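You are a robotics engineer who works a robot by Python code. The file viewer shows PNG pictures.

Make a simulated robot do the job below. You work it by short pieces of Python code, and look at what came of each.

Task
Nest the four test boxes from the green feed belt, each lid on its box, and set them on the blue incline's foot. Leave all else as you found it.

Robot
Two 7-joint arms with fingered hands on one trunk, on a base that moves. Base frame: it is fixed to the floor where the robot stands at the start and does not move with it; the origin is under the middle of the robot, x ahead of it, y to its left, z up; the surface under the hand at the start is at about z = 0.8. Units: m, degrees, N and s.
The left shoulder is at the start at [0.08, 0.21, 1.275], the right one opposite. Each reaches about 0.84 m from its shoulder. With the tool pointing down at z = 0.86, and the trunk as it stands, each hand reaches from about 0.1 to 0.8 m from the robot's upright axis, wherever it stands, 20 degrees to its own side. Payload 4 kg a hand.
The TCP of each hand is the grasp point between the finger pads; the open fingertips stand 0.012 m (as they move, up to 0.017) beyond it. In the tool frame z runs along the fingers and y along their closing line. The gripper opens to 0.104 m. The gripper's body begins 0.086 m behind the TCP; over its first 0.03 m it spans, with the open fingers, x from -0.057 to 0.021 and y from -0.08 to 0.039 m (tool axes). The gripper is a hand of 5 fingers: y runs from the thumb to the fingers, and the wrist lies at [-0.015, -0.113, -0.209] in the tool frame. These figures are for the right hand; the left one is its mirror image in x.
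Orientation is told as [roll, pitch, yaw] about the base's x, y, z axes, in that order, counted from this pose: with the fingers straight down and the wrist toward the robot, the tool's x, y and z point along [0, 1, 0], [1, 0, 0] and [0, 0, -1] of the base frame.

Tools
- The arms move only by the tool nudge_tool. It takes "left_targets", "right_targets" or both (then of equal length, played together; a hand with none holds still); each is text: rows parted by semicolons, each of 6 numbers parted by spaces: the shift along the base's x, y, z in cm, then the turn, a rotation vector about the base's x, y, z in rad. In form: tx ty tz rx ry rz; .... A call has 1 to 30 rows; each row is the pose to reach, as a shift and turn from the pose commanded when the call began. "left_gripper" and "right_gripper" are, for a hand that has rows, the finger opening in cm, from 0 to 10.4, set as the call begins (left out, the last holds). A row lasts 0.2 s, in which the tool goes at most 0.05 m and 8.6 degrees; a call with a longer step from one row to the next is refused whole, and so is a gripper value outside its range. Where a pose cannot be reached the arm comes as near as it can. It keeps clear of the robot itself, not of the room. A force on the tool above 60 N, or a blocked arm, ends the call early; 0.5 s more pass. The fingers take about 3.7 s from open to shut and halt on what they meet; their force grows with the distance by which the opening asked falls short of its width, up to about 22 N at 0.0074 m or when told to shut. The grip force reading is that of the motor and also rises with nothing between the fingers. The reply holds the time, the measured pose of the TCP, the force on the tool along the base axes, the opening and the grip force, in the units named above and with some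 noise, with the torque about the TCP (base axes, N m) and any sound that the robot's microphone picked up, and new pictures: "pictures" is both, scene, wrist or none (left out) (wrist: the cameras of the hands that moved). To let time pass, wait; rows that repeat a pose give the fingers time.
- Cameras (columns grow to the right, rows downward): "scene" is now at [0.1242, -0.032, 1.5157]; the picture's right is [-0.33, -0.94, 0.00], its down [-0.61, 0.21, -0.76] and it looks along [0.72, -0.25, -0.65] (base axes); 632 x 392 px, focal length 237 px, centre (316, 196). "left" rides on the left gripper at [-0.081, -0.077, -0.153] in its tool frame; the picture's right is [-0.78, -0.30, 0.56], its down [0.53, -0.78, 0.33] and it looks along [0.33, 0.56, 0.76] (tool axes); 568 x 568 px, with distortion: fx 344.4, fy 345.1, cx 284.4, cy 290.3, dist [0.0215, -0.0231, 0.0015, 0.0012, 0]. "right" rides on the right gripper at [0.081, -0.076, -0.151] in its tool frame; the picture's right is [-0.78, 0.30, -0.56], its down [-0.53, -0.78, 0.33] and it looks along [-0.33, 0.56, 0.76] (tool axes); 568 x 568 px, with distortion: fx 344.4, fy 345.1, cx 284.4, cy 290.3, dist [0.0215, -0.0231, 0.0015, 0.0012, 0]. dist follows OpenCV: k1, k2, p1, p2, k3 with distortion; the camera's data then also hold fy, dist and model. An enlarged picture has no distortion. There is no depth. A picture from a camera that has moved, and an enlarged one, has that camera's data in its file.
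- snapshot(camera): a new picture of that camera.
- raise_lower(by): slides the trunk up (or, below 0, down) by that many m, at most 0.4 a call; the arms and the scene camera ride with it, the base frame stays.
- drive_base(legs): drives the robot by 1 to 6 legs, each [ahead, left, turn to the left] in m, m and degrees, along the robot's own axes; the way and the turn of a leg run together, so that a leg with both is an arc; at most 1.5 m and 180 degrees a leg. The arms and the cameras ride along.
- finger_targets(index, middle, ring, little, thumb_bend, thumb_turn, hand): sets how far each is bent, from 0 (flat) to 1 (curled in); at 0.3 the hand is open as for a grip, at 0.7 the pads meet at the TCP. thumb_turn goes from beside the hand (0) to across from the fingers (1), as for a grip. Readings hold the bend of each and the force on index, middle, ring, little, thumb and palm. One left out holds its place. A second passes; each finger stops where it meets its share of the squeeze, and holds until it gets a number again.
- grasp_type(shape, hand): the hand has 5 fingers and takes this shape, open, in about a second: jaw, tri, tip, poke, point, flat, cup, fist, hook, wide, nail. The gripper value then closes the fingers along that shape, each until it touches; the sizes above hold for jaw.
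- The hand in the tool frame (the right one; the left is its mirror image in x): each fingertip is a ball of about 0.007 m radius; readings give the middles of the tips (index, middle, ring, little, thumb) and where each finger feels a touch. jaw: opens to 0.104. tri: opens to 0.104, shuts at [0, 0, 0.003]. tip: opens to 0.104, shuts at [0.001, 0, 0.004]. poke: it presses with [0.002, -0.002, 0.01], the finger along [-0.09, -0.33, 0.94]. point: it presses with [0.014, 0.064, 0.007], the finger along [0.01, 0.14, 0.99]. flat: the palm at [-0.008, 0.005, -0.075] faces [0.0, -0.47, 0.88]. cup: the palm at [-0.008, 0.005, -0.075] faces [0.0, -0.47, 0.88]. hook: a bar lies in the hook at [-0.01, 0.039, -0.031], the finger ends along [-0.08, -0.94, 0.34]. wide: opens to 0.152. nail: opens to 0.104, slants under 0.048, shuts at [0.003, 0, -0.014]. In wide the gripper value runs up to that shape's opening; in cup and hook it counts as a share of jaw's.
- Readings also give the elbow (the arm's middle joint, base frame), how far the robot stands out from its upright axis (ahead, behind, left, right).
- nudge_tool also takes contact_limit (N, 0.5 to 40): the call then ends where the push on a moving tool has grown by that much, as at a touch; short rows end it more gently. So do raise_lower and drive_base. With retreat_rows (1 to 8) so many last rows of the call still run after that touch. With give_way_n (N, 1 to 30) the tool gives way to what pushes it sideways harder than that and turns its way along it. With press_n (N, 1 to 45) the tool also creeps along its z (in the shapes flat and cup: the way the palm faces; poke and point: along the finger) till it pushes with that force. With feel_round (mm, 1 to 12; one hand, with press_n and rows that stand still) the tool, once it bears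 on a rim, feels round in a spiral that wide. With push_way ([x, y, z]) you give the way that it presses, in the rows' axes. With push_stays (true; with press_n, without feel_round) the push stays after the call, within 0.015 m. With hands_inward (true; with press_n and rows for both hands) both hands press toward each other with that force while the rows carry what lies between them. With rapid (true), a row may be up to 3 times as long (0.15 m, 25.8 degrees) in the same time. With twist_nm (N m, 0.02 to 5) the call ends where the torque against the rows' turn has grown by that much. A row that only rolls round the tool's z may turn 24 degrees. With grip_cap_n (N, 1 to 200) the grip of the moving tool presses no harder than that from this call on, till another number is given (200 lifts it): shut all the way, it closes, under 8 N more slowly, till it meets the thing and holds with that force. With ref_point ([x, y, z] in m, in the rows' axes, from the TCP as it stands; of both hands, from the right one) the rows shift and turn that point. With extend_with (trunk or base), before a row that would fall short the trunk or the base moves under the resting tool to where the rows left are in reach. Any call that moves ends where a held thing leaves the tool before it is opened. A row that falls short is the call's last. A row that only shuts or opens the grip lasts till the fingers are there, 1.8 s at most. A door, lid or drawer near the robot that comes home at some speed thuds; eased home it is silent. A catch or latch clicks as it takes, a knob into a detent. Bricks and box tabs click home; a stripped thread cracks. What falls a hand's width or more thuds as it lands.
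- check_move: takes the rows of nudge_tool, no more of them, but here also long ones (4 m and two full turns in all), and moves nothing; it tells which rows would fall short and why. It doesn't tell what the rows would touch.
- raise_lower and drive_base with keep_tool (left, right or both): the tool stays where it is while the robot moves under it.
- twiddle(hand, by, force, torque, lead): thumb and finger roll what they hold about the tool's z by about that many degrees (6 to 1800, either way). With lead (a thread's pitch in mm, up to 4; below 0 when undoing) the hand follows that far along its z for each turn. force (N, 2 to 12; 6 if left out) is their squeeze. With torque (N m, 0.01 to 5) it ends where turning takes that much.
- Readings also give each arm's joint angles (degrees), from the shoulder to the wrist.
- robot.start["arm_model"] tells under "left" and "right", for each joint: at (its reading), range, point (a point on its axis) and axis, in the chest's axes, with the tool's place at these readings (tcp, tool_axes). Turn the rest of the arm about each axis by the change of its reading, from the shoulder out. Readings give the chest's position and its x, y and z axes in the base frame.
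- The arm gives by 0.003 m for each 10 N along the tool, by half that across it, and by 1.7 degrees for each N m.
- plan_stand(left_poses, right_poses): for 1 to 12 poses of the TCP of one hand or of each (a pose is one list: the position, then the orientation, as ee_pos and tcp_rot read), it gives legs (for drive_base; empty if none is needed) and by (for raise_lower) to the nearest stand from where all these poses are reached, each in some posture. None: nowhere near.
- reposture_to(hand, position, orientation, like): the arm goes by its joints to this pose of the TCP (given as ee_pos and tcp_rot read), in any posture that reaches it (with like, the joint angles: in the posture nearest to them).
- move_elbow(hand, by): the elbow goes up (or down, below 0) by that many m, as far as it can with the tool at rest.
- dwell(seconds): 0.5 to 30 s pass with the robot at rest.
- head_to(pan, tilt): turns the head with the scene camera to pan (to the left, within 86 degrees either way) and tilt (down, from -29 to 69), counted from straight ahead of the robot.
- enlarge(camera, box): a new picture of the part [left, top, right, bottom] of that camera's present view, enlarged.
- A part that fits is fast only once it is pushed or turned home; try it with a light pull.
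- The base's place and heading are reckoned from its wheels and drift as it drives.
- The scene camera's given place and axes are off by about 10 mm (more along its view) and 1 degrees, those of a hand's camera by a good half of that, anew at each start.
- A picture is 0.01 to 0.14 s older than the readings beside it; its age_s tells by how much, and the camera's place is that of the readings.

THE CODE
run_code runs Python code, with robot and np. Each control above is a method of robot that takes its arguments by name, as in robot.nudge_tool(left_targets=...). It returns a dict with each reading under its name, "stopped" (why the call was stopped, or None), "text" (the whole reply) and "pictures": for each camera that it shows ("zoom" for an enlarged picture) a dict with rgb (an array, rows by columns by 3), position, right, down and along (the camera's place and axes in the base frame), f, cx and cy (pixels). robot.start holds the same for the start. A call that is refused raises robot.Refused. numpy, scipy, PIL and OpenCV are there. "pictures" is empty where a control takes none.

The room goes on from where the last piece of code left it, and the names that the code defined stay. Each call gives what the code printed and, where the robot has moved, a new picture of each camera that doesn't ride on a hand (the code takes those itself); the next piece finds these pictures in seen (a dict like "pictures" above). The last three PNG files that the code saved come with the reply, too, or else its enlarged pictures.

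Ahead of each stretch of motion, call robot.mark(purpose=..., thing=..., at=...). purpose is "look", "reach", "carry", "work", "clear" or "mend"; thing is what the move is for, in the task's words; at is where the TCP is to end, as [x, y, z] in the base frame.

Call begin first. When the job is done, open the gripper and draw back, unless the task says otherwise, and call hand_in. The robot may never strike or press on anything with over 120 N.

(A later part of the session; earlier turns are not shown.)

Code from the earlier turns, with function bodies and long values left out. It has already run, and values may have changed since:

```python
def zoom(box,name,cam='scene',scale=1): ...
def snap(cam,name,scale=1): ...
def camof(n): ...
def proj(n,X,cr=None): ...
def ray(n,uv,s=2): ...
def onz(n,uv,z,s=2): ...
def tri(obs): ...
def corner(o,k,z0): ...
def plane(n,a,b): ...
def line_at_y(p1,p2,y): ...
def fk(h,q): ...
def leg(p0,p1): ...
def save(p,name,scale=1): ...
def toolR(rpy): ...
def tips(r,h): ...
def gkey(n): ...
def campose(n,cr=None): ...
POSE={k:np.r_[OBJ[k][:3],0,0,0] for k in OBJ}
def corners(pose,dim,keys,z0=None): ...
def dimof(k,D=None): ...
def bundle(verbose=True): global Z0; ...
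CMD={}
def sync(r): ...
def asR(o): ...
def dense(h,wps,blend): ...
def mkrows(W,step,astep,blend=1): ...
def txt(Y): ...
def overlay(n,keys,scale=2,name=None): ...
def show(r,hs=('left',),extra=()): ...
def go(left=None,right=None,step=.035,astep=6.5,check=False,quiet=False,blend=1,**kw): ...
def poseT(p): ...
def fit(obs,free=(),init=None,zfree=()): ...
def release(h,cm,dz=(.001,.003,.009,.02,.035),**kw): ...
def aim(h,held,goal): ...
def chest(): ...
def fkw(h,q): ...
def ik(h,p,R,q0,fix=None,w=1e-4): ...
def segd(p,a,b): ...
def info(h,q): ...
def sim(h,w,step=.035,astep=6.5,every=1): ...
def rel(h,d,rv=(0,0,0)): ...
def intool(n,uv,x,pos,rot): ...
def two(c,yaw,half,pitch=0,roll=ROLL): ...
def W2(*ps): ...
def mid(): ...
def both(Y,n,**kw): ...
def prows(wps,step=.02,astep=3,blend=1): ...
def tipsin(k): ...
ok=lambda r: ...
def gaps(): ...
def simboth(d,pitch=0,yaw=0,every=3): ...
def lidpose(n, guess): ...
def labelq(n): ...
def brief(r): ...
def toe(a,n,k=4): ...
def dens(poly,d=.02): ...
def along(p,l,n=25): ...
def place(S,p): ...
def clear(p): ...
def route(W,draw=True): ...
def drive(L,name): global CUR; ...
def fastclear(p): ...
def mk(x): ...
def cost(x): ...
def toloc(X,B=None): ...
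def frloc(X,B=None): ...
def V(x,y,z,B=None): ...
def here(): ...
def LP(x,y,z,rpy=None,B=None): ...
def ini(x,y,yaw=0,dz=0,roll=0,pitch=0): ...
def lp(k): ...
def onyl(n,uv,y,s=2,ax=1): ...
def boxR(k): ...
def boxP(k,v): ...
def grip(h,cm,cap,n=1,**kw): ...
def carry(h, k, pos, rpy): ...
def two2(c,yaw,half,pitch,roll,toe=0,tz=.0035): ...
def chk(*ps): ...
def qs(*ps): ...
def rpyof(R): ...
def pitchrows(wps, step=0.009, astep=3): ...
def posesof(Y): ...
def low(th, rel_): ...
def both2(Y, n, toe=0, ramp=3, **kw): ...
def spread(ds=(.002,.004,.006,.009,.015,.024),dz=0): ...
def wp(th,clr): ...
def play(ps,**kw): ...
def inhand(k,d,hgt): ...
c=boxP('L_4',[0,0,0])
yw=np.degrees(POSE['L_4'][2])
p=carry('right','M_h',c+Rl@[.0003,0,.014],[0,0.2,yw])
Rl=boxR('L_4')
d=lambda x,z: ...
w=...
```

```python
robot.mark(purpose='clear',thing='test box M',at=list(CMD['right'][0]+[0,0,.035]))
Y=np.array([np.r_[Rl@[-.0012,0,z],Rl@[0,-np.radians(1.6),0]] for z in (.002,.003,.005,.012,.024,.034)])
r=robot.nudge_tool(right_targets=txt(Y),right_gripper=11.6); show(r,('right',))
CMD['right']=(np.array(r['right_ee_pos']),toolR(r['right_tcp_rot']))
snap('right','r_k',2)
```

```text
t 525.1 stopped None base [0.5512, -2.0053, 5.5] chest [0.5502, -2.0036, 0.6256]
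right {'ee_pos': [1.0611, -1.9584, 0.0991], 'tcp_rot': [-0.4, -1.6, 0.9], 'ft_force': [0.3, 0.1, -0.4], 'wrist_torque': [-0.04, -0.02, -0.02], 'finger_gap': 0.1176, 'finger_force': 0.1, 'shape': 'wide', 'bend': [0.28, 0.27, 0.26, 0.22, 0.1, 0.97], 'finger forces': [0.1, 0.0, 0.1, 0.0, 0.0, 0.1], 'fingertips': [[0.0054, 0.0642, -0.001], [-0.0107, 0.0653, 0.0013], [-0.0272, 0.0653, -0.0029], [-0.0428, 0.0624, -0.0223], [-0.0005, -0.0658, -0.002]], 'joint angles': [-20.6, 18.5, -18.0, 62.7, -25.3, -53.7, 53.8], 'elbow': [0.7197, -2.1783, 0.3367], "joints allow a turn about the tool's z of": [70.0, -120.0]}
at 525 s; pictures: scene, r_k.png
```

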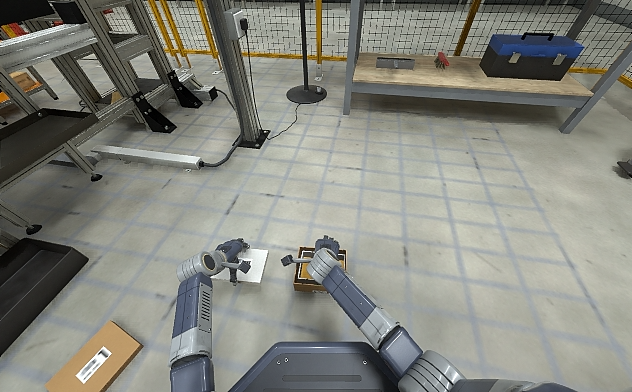

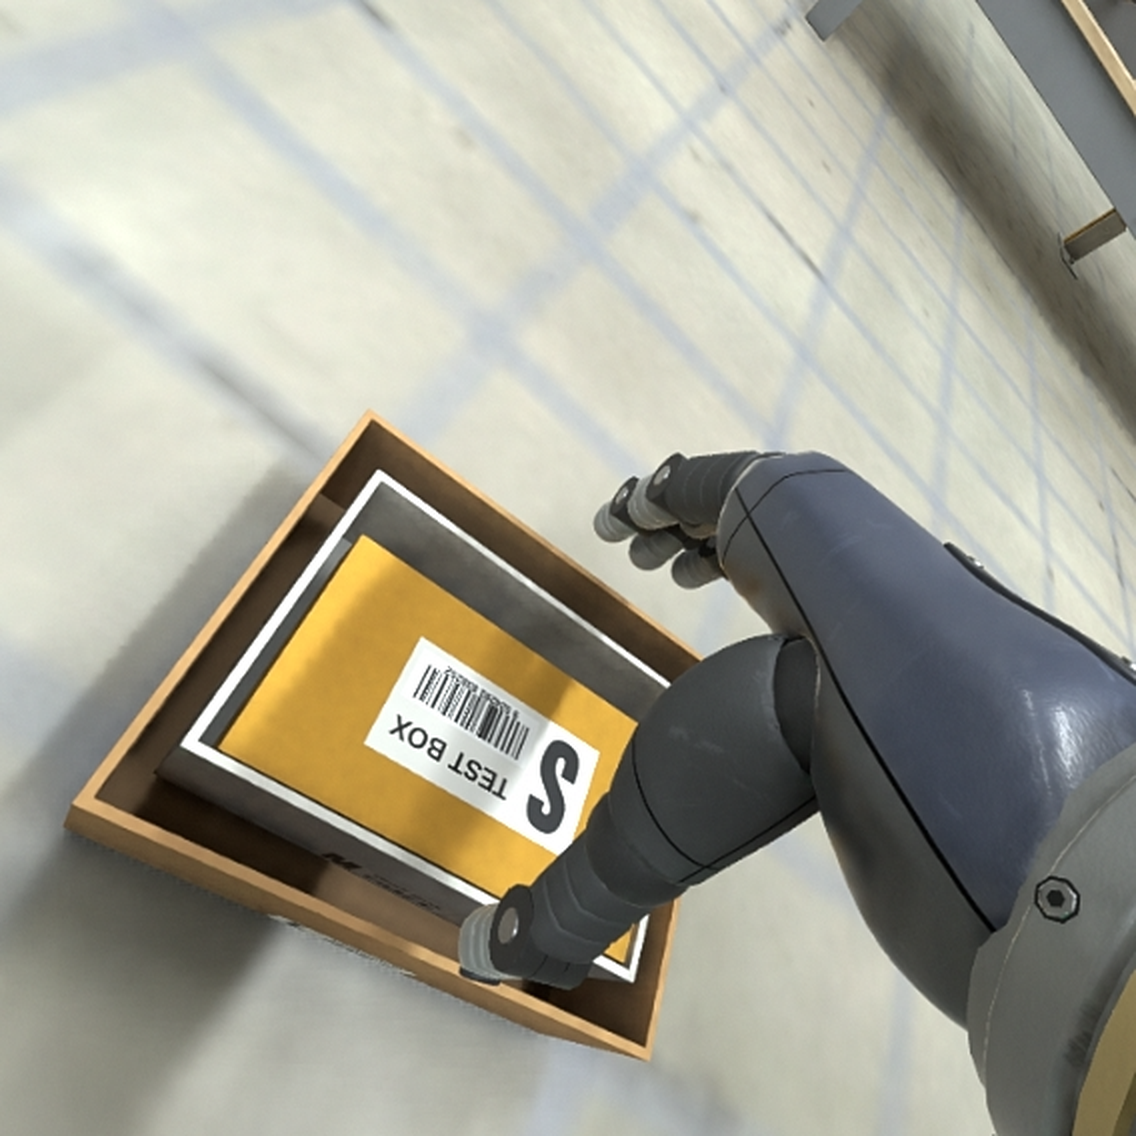

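```python
zoom([280,235,370,305],'z_k','scene',2); snap('left','l_k',2)
fit({'M_4':{'r_k':{'tFL':(379,470),'tNL':(179,746),'tNR':(635,982)}},'L_4':{'r_k':{'tFL':(369,408),'tNL':(72,805),'tNR':(651,1062),'bNL':(63,826)}}},init={'M_4':ini(.513,0,-5,.003)})
lp('M_4');lp('L_4')
```

```text
[('M_4', 'r_k', 1.9), ('L_4', 'r_k', 1.7)]
M_4 [ 1.0645 -1.9605  0.0031] rpy [-0.01  0.   -0.69] sd [0.0009 0.0009 0.0002] [0.06 0.06 0.18]
L_4 [ 1.0618 -1.9572 -0.0004] rpy [-0.03 -0.01  0.32] sd [0.0009 0.0009 0.0002] [0.06 0.06 0.15]
M_4 local [ 0.5153 -0.0046  0.0031] roll,pitch,yaw [-0.01  0.   -6.19]
L_4 local [ 0.5128 -0.0011 -0.0004] roll,pitch,yaw [-0.03 -0.01 -5.18]
at 525 s; pictures: z_k.png, l_k.png
```

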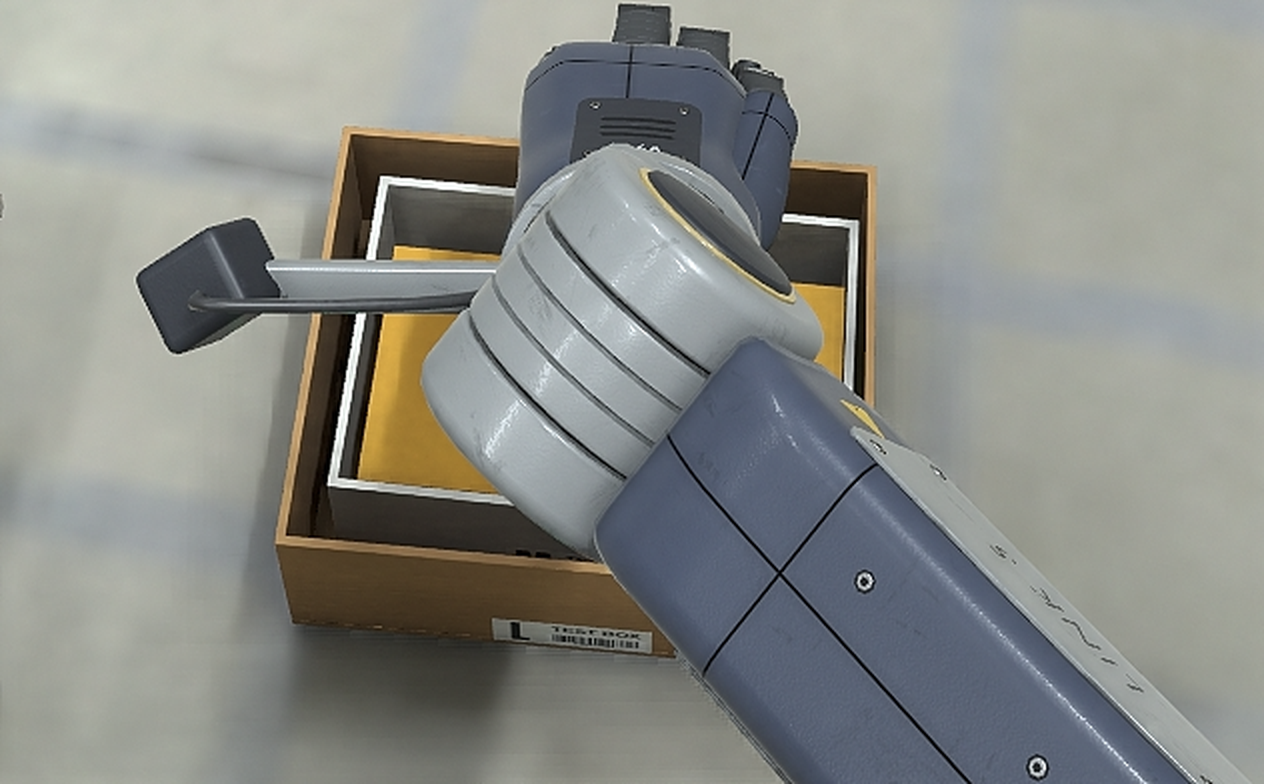

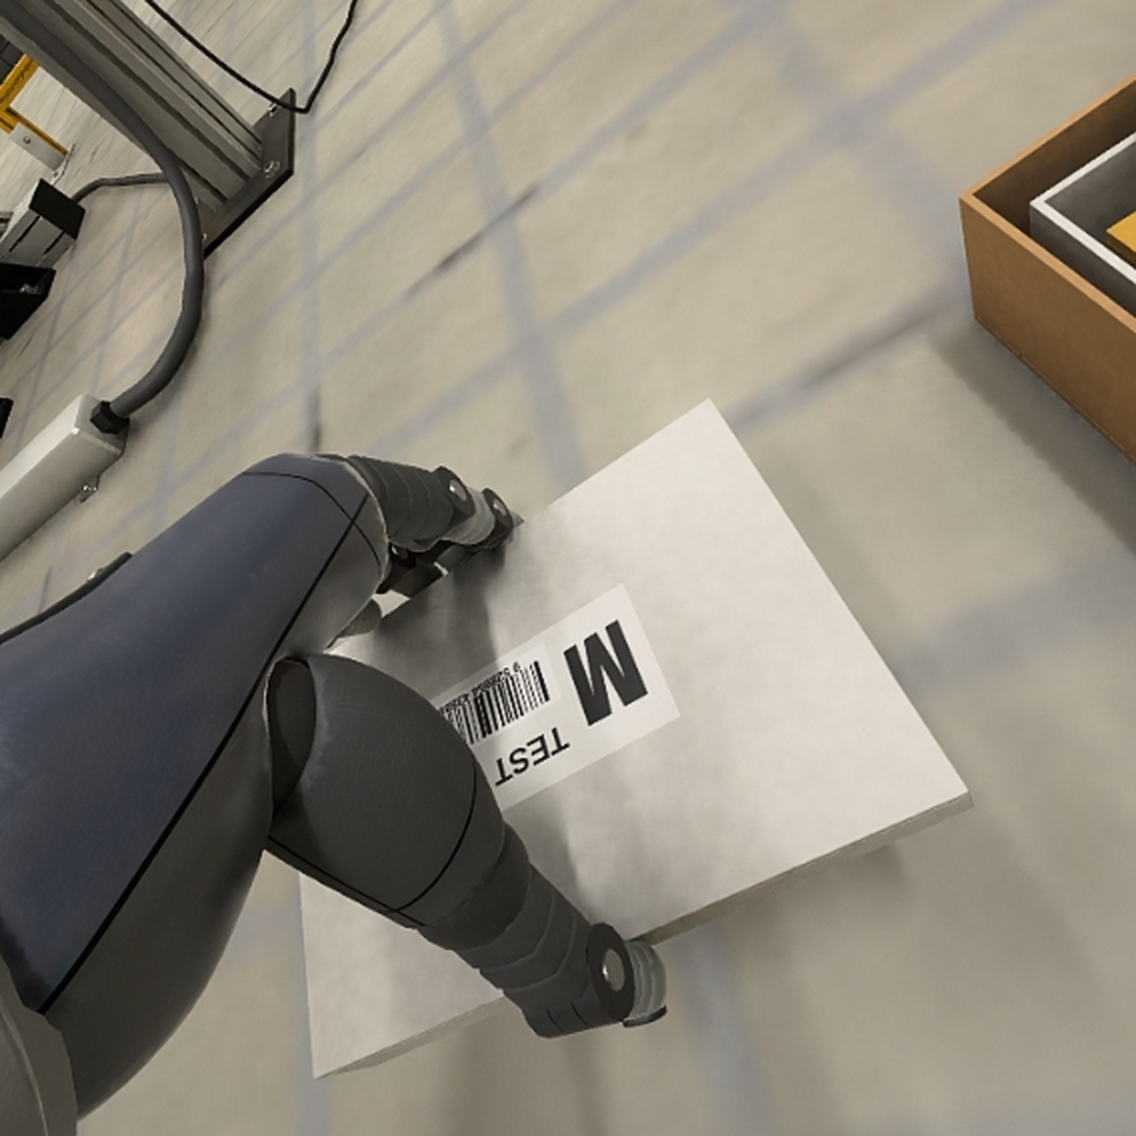

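```python
fit({'M_4':{'r_k':{'tFL':(379,470),'tNL':(179,746),'tNR':(635,982)},'z_k':{'tFL':(380,176),'tFR':(859,220),'tNL':(327,486)}},'L_4':{'r_k':{'tFL':(369,408),'tNL':(72,805),'tNR':(651,1062),'bNL':(63,826)},'z_k':{'tFL':(343,126),'tFR':(877,166),'tNL':(275,545),'bNL':(293,624)}}})
Rl=boxR('L_4'); c=boxP('L_4',[0,0,0]); off=Rl.T@(boxP('M_4',[0,0,0])-c); print(off)
Rp=LP(0,0,0,[0,0,20])[1]; ball=np.array([.0026,.0003,.0034])
P=lambda x,y,z:(boxP('M_4',[x,y,z])-Rp@ball,Rp)
robot.mark(purpose='mend',thing='test box M',at=list(P(.04,.073,.049)[0]))
print(chk({'right':P(.04,.055,.075)},{'right':P(.04,.06,.049)},{'right':P(.04,.074,.049)})); qs({'right':P(.04,.055,.075)},{'right':P(.04,.074,.049)})
r=robot.grasp_type(shape='poke',hand='right'); show(r,('right',))
```

```text
[('M_4', 'r_k', 1.9), ('M_4', 'z_k', 1.1), ('L_4', 'r_k', 1.3), ('L_4', 'z_k', 0.9)]
M_4 [ 1.0646 -1.9605  0.0032] rpy [-0.02  0.01 -0.78] sd [0.0008 0.0008 0.0002] [0.06 0.06 0.13]
L_4 [ 1.0617 -1.9573 -0.0006] rpy [-0.03 -0.02  0.28] sd [0.0008 0.0008 0.0002] [0.06 0.06 0.11]
[ 0.0028 -0.0032  0.0038]
['every row is in reach']
right [-18.  32. -22.  42.  -1. -37.  20.] 0.0 elbow [ 0.22 -0.17  0.36] wrist [ 0.46 -0.01  0.29] 0.117
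right [-23.  37. -21.  29.  -3. -30.  26.] 0.0 elbow [ 0.23 -0.15  0.38] wrist [0.46 0.01 0.26] 0.117
t 526.7 stopped None base [0.5512, -2.0053, 5.5] chest [0.5502, -2.0036, 0.6256]
right {'ee_pos': [1.0611, -1.9582, 0.0991], 'tcp_rot': [-0.4, -1.6, 0.9], 'ft_force': [0.3, 0.1, -0.3], 'wrist_torque': [0.0, 0.02, 0.02], 'finger_gap': 0.0004, 'finger_force': 0.0, 'shape': 'poke', 'bend': [0.69, 0.92, 0.92, 0.92, 1.0, 0.95], 'finger forces': [0.0, 0.1, 0.1, 0.0, 0.0, 0.0], 'fingertips': [[0.0023, 0.0054, 0.0042], [-0.0088, -0.0026, -0.0449], [-0.0251, -0.0076, -0.0504], [-0.0382, -0.0088, -0.0555], [0.0099, 0.0012, -0.0387]], 'joint angles': [-20.6, 18.5, -18.0, 62.7, -25.3, -53.7, 53.8], 'elbow': [0.7197, -2.1783, 0.3367]}
at 527 s; pictures: scene
```

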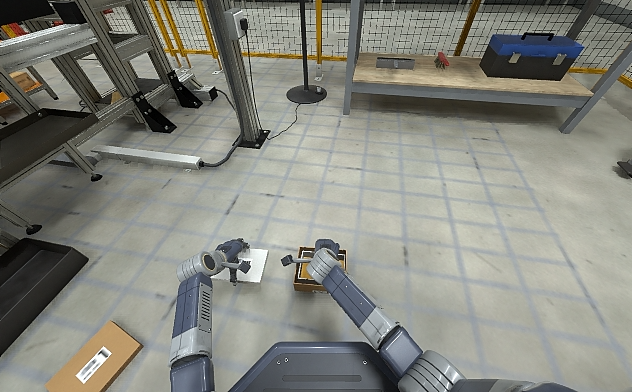

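```python
ball=np.array(r['right_fingertips'][0]); Rp=LP(0,0,0,[0,0,14])[1]
r=go(right=[P(.036,.05,.078),P(.0385,.057,.06),P(.0385,.061,.049)],step=.016,astep=5,contact_limit=None) if False else go(right=[P(.036,.05,.078),P(.0385,.057,.06),P(.0385,.061,.049)],step=.014,astep=5)
print(boxR('M_4').T@(tips(r,'right')[0]-boxP('M_4',[0,0,0])))
snap('right','r_l',2); zoom([448,30,568,150],'l_zl','left',2)
```

```text
t 528.9 stopped None base [0.5512, -2.0053, 5.5] chest [0.5502, -2.0035, 0.6257]
right {'ee_pos': [1.0999, -1.9015, 0.0589], 'tcp_rot': [0.1, 0.2, 19.8], 'ft_force': [0.5, -0.7, 1.4], 'wrist_torque': [-0.02, 0.01, 0.01], 'finger_gap': 0.0004, 'finger_force': 0.0, 'shape': 'poke', 'bend': [0.71, 0.93, 0.95, 0.96, 1.0, 1.0], 'finger forces': [1.9, 0.1, 0.1, 0.0, 0.1, 0.0], 'fingertips': [[0.0017, 0.001, 0.0031], [-0.0092, -0.0041, -0.047], [-0.0253, -0.007, -0.0554], [-0.0372, -0.008, -0.0606], [0.007, -0.0021, -0.0411]], 'touch': [[0.0044, -0.0041, 0.006], None, None, None, None], 'joint angles': [-22.3, 33.1, -20.1, 35.7, -9.9, -34.3, 34.7], 'elbow': [0.7834, -2.1424, 0.3656], "joints allow a turn about the tool's z of": [40.0, -50.0]}
[0.0349 0.0614 0.0526]
Traceback (most recent call last):
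  File "code196", line 4, in <module>
    snap('right','r_l',2); zoom([448,30,568,150],'l_zl','left',2)
    ~~~~^^^^^^^^^^^^^^^^^
  File "code2", line 11, in snap
    r=robot.snapshot(camera=cam); p=r['pictures'][cam]; save(p,name,scale); return p
                                                        ~~~~^^^^^^^^^^^^^^
  File "code13", line 4, in save
    STANCE[name]=CUR; _save(p,name,scale)
                      ~~~~~^^^^^^^^^^^^^^
  File "code2", line 4, in save
    P[name]=p
    ~^^^^^^
TypeError: 'function' object does not support item assignment
at 529 s; pictures: scene
```

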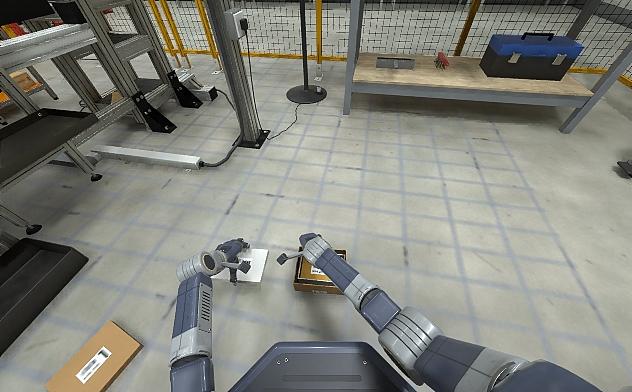

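```python
P={}
PK=lambda x,y,z:(boxP('M_4',[x,y,z])-Rp@ball,Rp)
snap('right','r_l',2); zoom([448,30,568,150],'l_zl','left',2)
```

```text
at 529 s; pictures: r_l.png, l_zl.png
```

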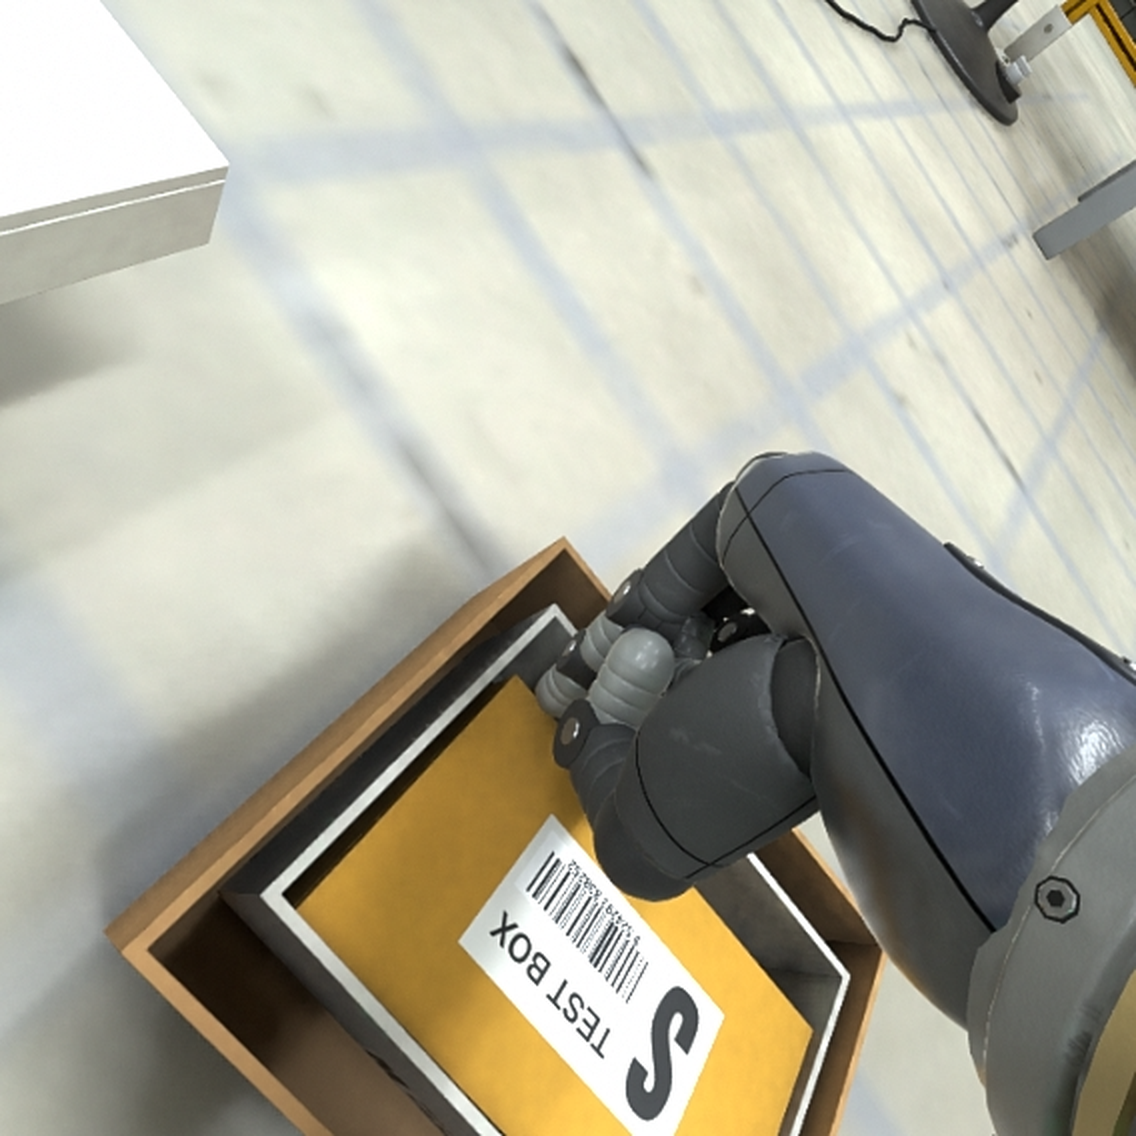

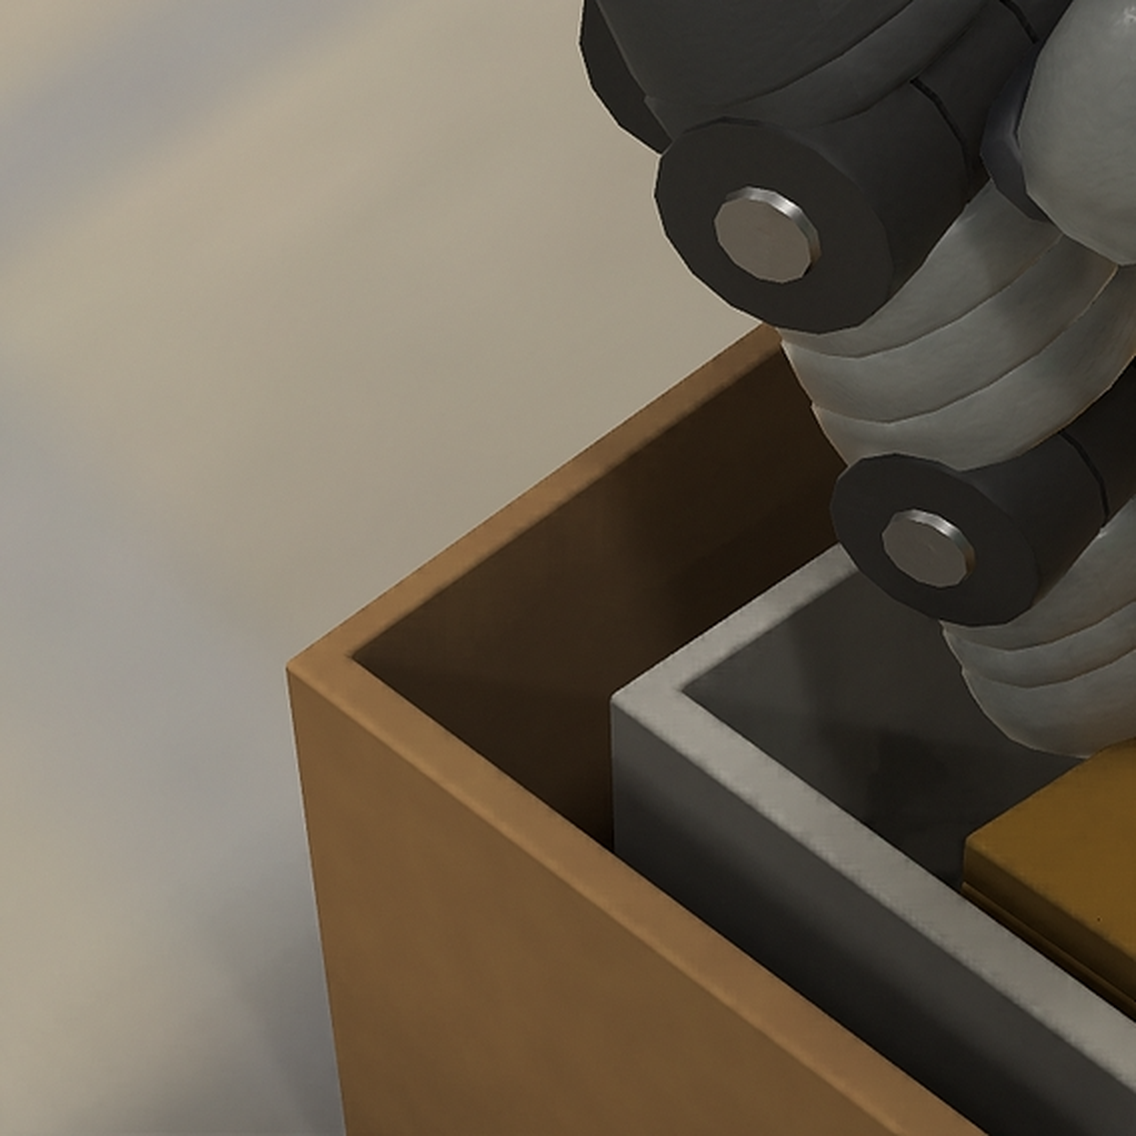

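```python
fit({'M_4':{'r_l':{'tFL':(555,604),'tNL':(261,895),'tFR':(851,974)}},'L_4':{'r_l':{'tFL':(564,537),'tNL':(122,950),'bNL':(106,931)}}})
Rl=boxR('L_4'); c=boxP('L_4',[0,0,0]); print(Rl.T@(boxP('M_4',[0,0,0])-c)); b=boxR('M_4').T@(tips(r,'right')[0]-boxP('M_4',[0,0,0])); print(b)
dy=.0737-b[1]; assert .009<dy<.016
Rm=boxR('M_4')
r=go(right=[rel('right',Rm@[.005,.003,0]),rel('right',Rm@[.0045,dy,-.0005])],step=.004)
print(Rm.T@(tips(r,'right')[0]-boxP('M_4',[0,0,0])))
snap('right','r_m',2); zoom([448,30,568,150],'l_zm','left',2)
```

```text
[('M_4', 'r_l', 1.1), ('L_4', 'r_l', 1.1)]
M_4 [ 1.0647 -1.9598  0.0033] rpy [-0.03 -0.   -0.7 ] sd [0.0008 0.0008 0.0002] [0.06 0.06 0.16]
L_4 [ 1.0621 -1.9568 -0.0007] rpy [-0.06 -0.02  0.17] sd [0.0008 0.0008 0.0002] [0.06 0.06 0.21]
[ 0.0026 -0.003   0.0039]
[0.0348 0.0606 0.0526]
t 530.3 stopped None base [0.5512, -2.0053, 5.5] chest [0.5503, -2.0034, 0.6256]
right {'ee_pos': [1.1035, -1.8913, 0.0564], 'tcp_rot': [0.0, 0.2, 19.9], 'ft_force': [-0.5, -0.5, 1.4], 'wrist_torque': [0.0, -0.01, 0.01], 'finger_gap': 0.0004, 'finger_force': 0.1, 'shape': 'poke', 'bend': [0.71, 0.93, 0.95, 0.96, 1.0, 1.0], 'finger forces': [0.9, 0.1, 0.0, 0.1, 0.0, 0.1], 'fingertips': [[0.0022, 0.0, 0.0026], [-0.0092, -0.0041, -0.047], [-0.0253, -0.007, -0.0554], [-0.0372, -0.008, -0.0606], [0.007, -0.0021, -0.0411]], 'touch': [[0.0072, 0.0043, 0.0008], None, None, None, None], 'joint angles': [-24.3, 36.0, -20.0, 30.9, -10.6, -32.9, 37.0], 'elbow': [0.793, -2.1297, 0.3712], "joints allow a turn about the tool's z of": [30.0, -10.0]}
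[0.0371 0.071  0.0506]
at 530 s; pictures: scene, r_m.png, l_zm.png
```

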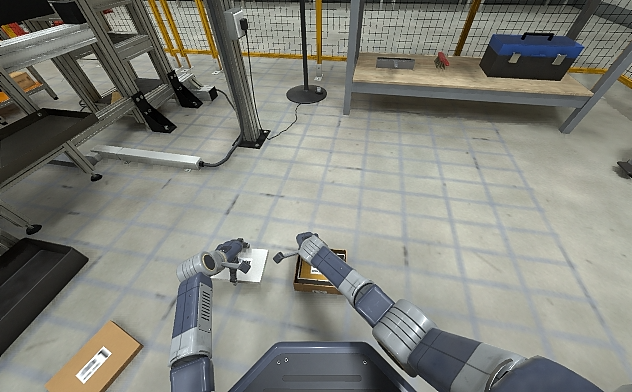

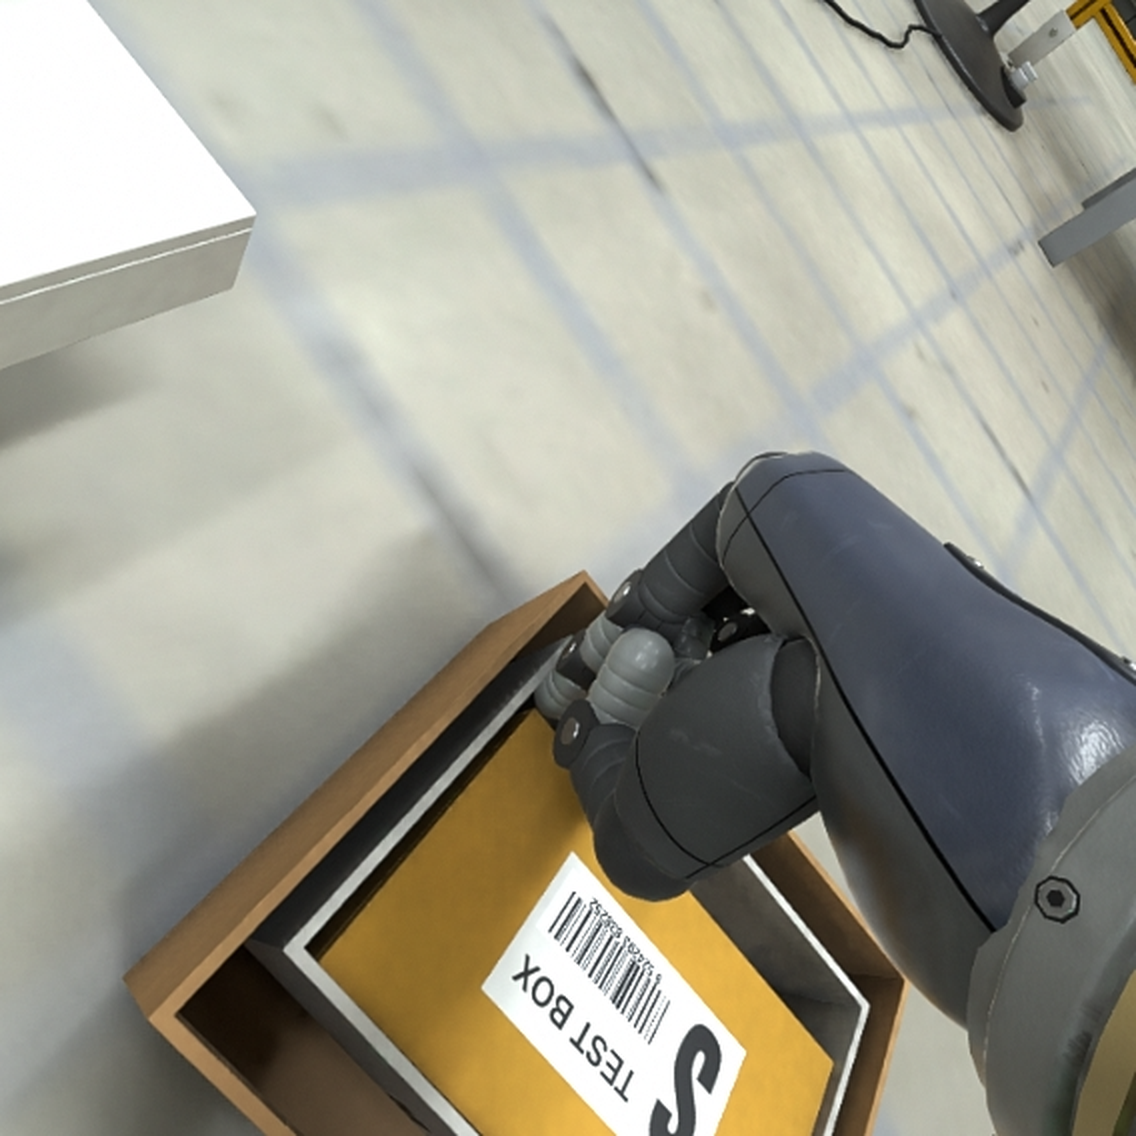

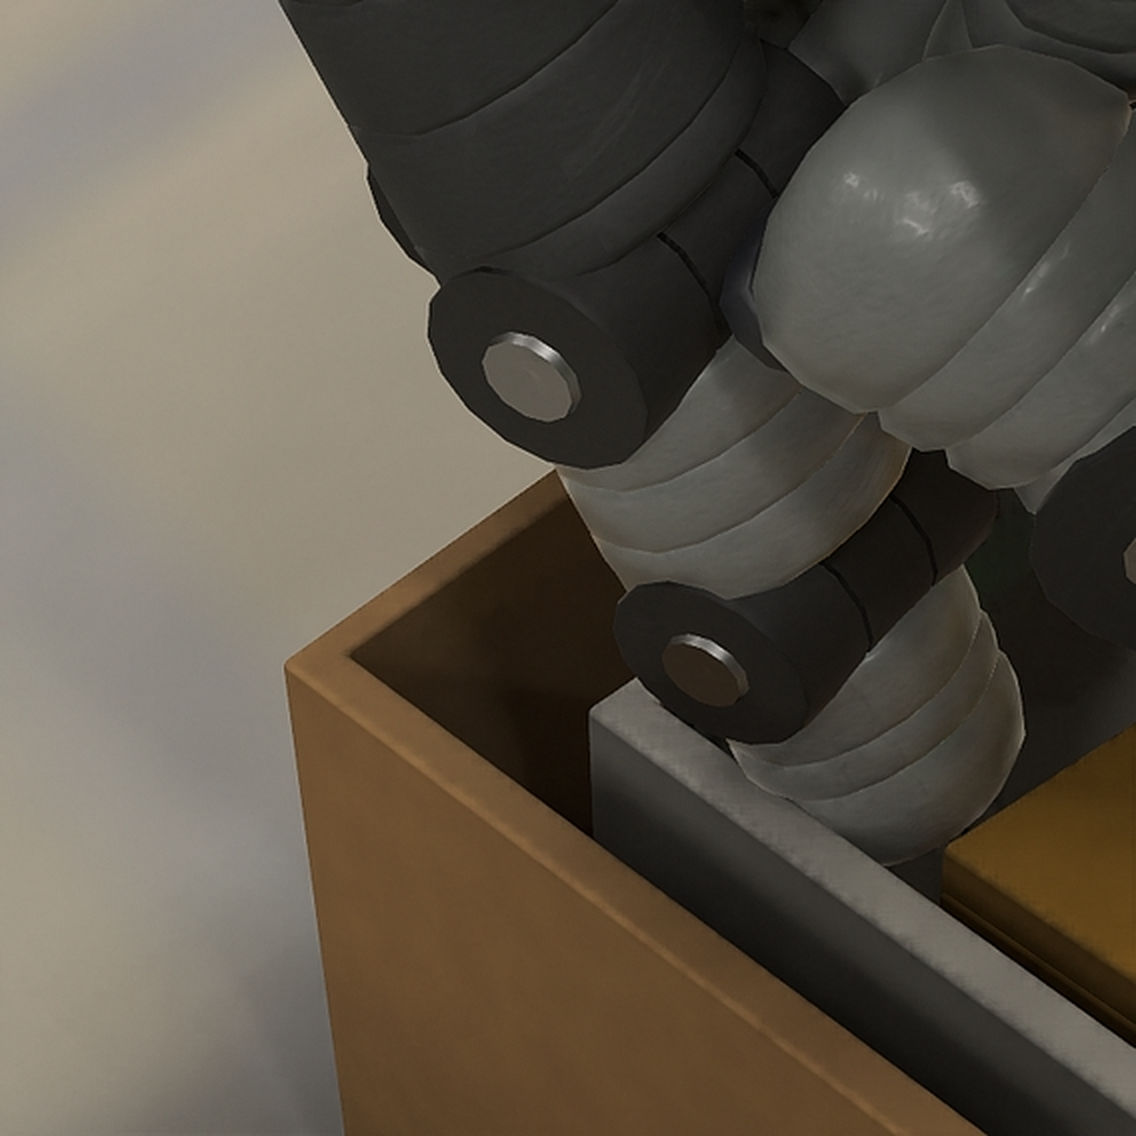

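```python
print(Rm.T@(onz('l_zm',(589,711),.0536)-onz('l_zl',(610,697),.0536)))
r=go(right=[rel('right',Rm@[0,.0028,0])],step=.0015,blend=0)
snap('right','r_n',2); zoom([448,30,568,150],'l_zn','left',2)
```

```text
[0.     0.0014 0.    ]
t 531.0 stopped None base [0.5512, -2.0053, 5.5] chest [0.5503, -2.0034, 0.6256]
right {'ee_pos': [1.1036, -1.8883, 0.0578], 'tcp_rot': [0.1, 0.2, 19.8], 'ft_force': [-0.5, 0.5, -0.9], 'wrist_torque': [0.0, 0.03, -0.01], 'finger_gap': 0.0004, 'finger_force': 0.0, 'shape': 'poke', 'bend': [0.71, 0.93, 0.95, 0.96, 1.0, 1.0], 'finger forces': [0.5, 0.0, 0.0, 0.1, 0.1, 0.0], 'fingertips': [[0.003, -0.0006, 0.0029], [-0.0092, -0.0041, -0.047], [-0.0253, -0.007, -0.0554], [-0.0372, -0.008, -0.0606], [0.006, -0.0025, -0.0411]], 'touch': [[0.0095, 0.0019, 0.0017], None, None, None, None], 'joint angles': [-24.6, 36.3, -20.0, 30.5, -10.6, -32.8, 37.3], 'elbow': [0.7908, -2.1301, 0.3699], "joints allow a turn about the tool's z of": [30.0, -10.0]}
at 531 s; pictures: scene, r_n.png, l_zn.png
```

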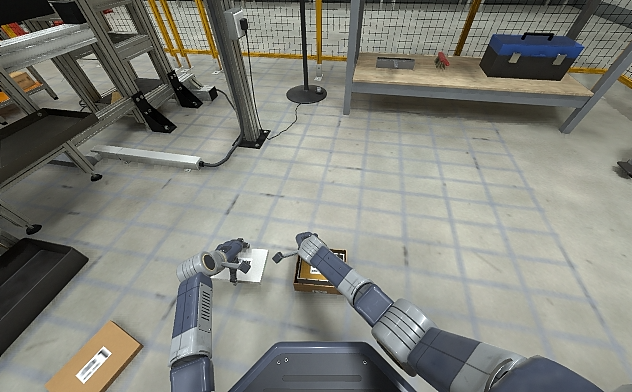

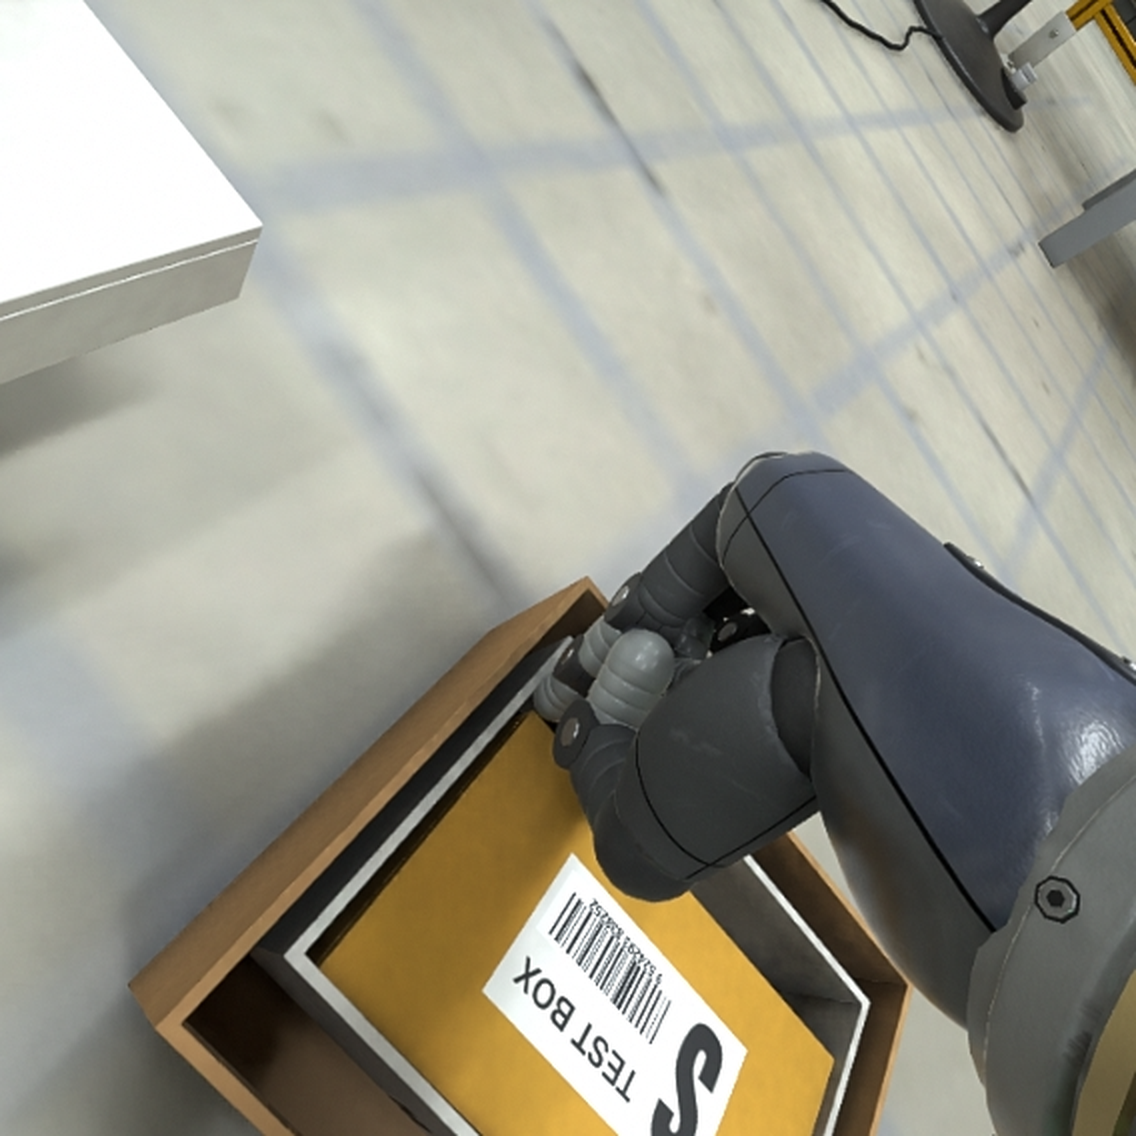

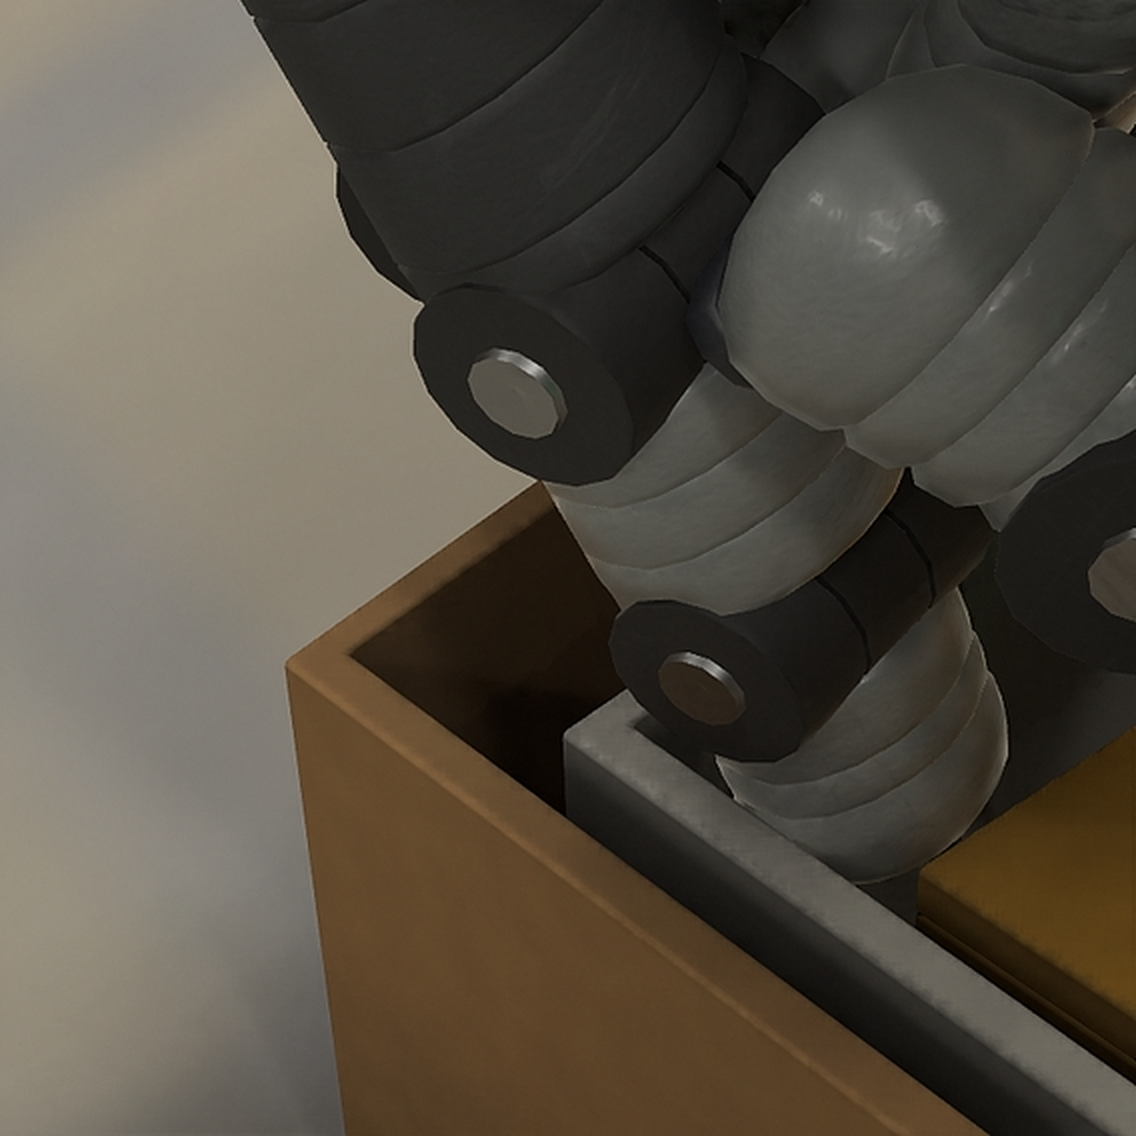

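```python
o=LP(.51,-.20,.11,[40,0,0])
robot.mark(purpose='clear',thing='test box M',at=list(o[0]))
r=go(right=[rel('right',Rm@[0,-.006,.012]),rel('right',Rm@[-.005,-.02,.045]),o],step=.03,astep=6)
zoom([285,240,365,305],'z_o','scene',2); zoom([0,215,240,455],'r_zo','right',2); snap('left','l_o',2)
```

```text
t 533.8 stopped None base [0.5512, -2.0053, 5.5] chest [0.5502, -2.004, 0.6256]
right {'ee_pos': [1.077, -2.1557, 0.1121], 'tcp_rot': [40.4, -0.3, 5.9], 'ft_force': [0.7, 0.2, 0.9], 'wrist_torque': [0.0, 0.04, -0.02], 'finger_gap': 0.0004, 'finger_force': 0.1, 'shape': 'poke', 'bend': [0.71, 0.93, 0.95, 0.96, 1.0, 1.0], 'finger forces': [0.1, 0.0, 0.0, 0.1, 0.1, 0.1], 'fingertips': [[0.0032, 0.0006, 0.0033], [-0.0092, -0.0041, -0.047], [-0.0253, -0.007, -0.0554], [-0.0372, -0.008, -0.0606], [0.006, -0.0025, -0.0411]], 'joint angles': [23.6, 13.9, 0.0, 59.2, 56.4, -59.8, -34.5], 'elbow': [0.6969, -2.223, 0.329], "joints allow a turn about the tool's z of": [140.0, -50.0]}
at 534 s; pictures: scene, z_o.png, r_zo.png, l_o.png
```

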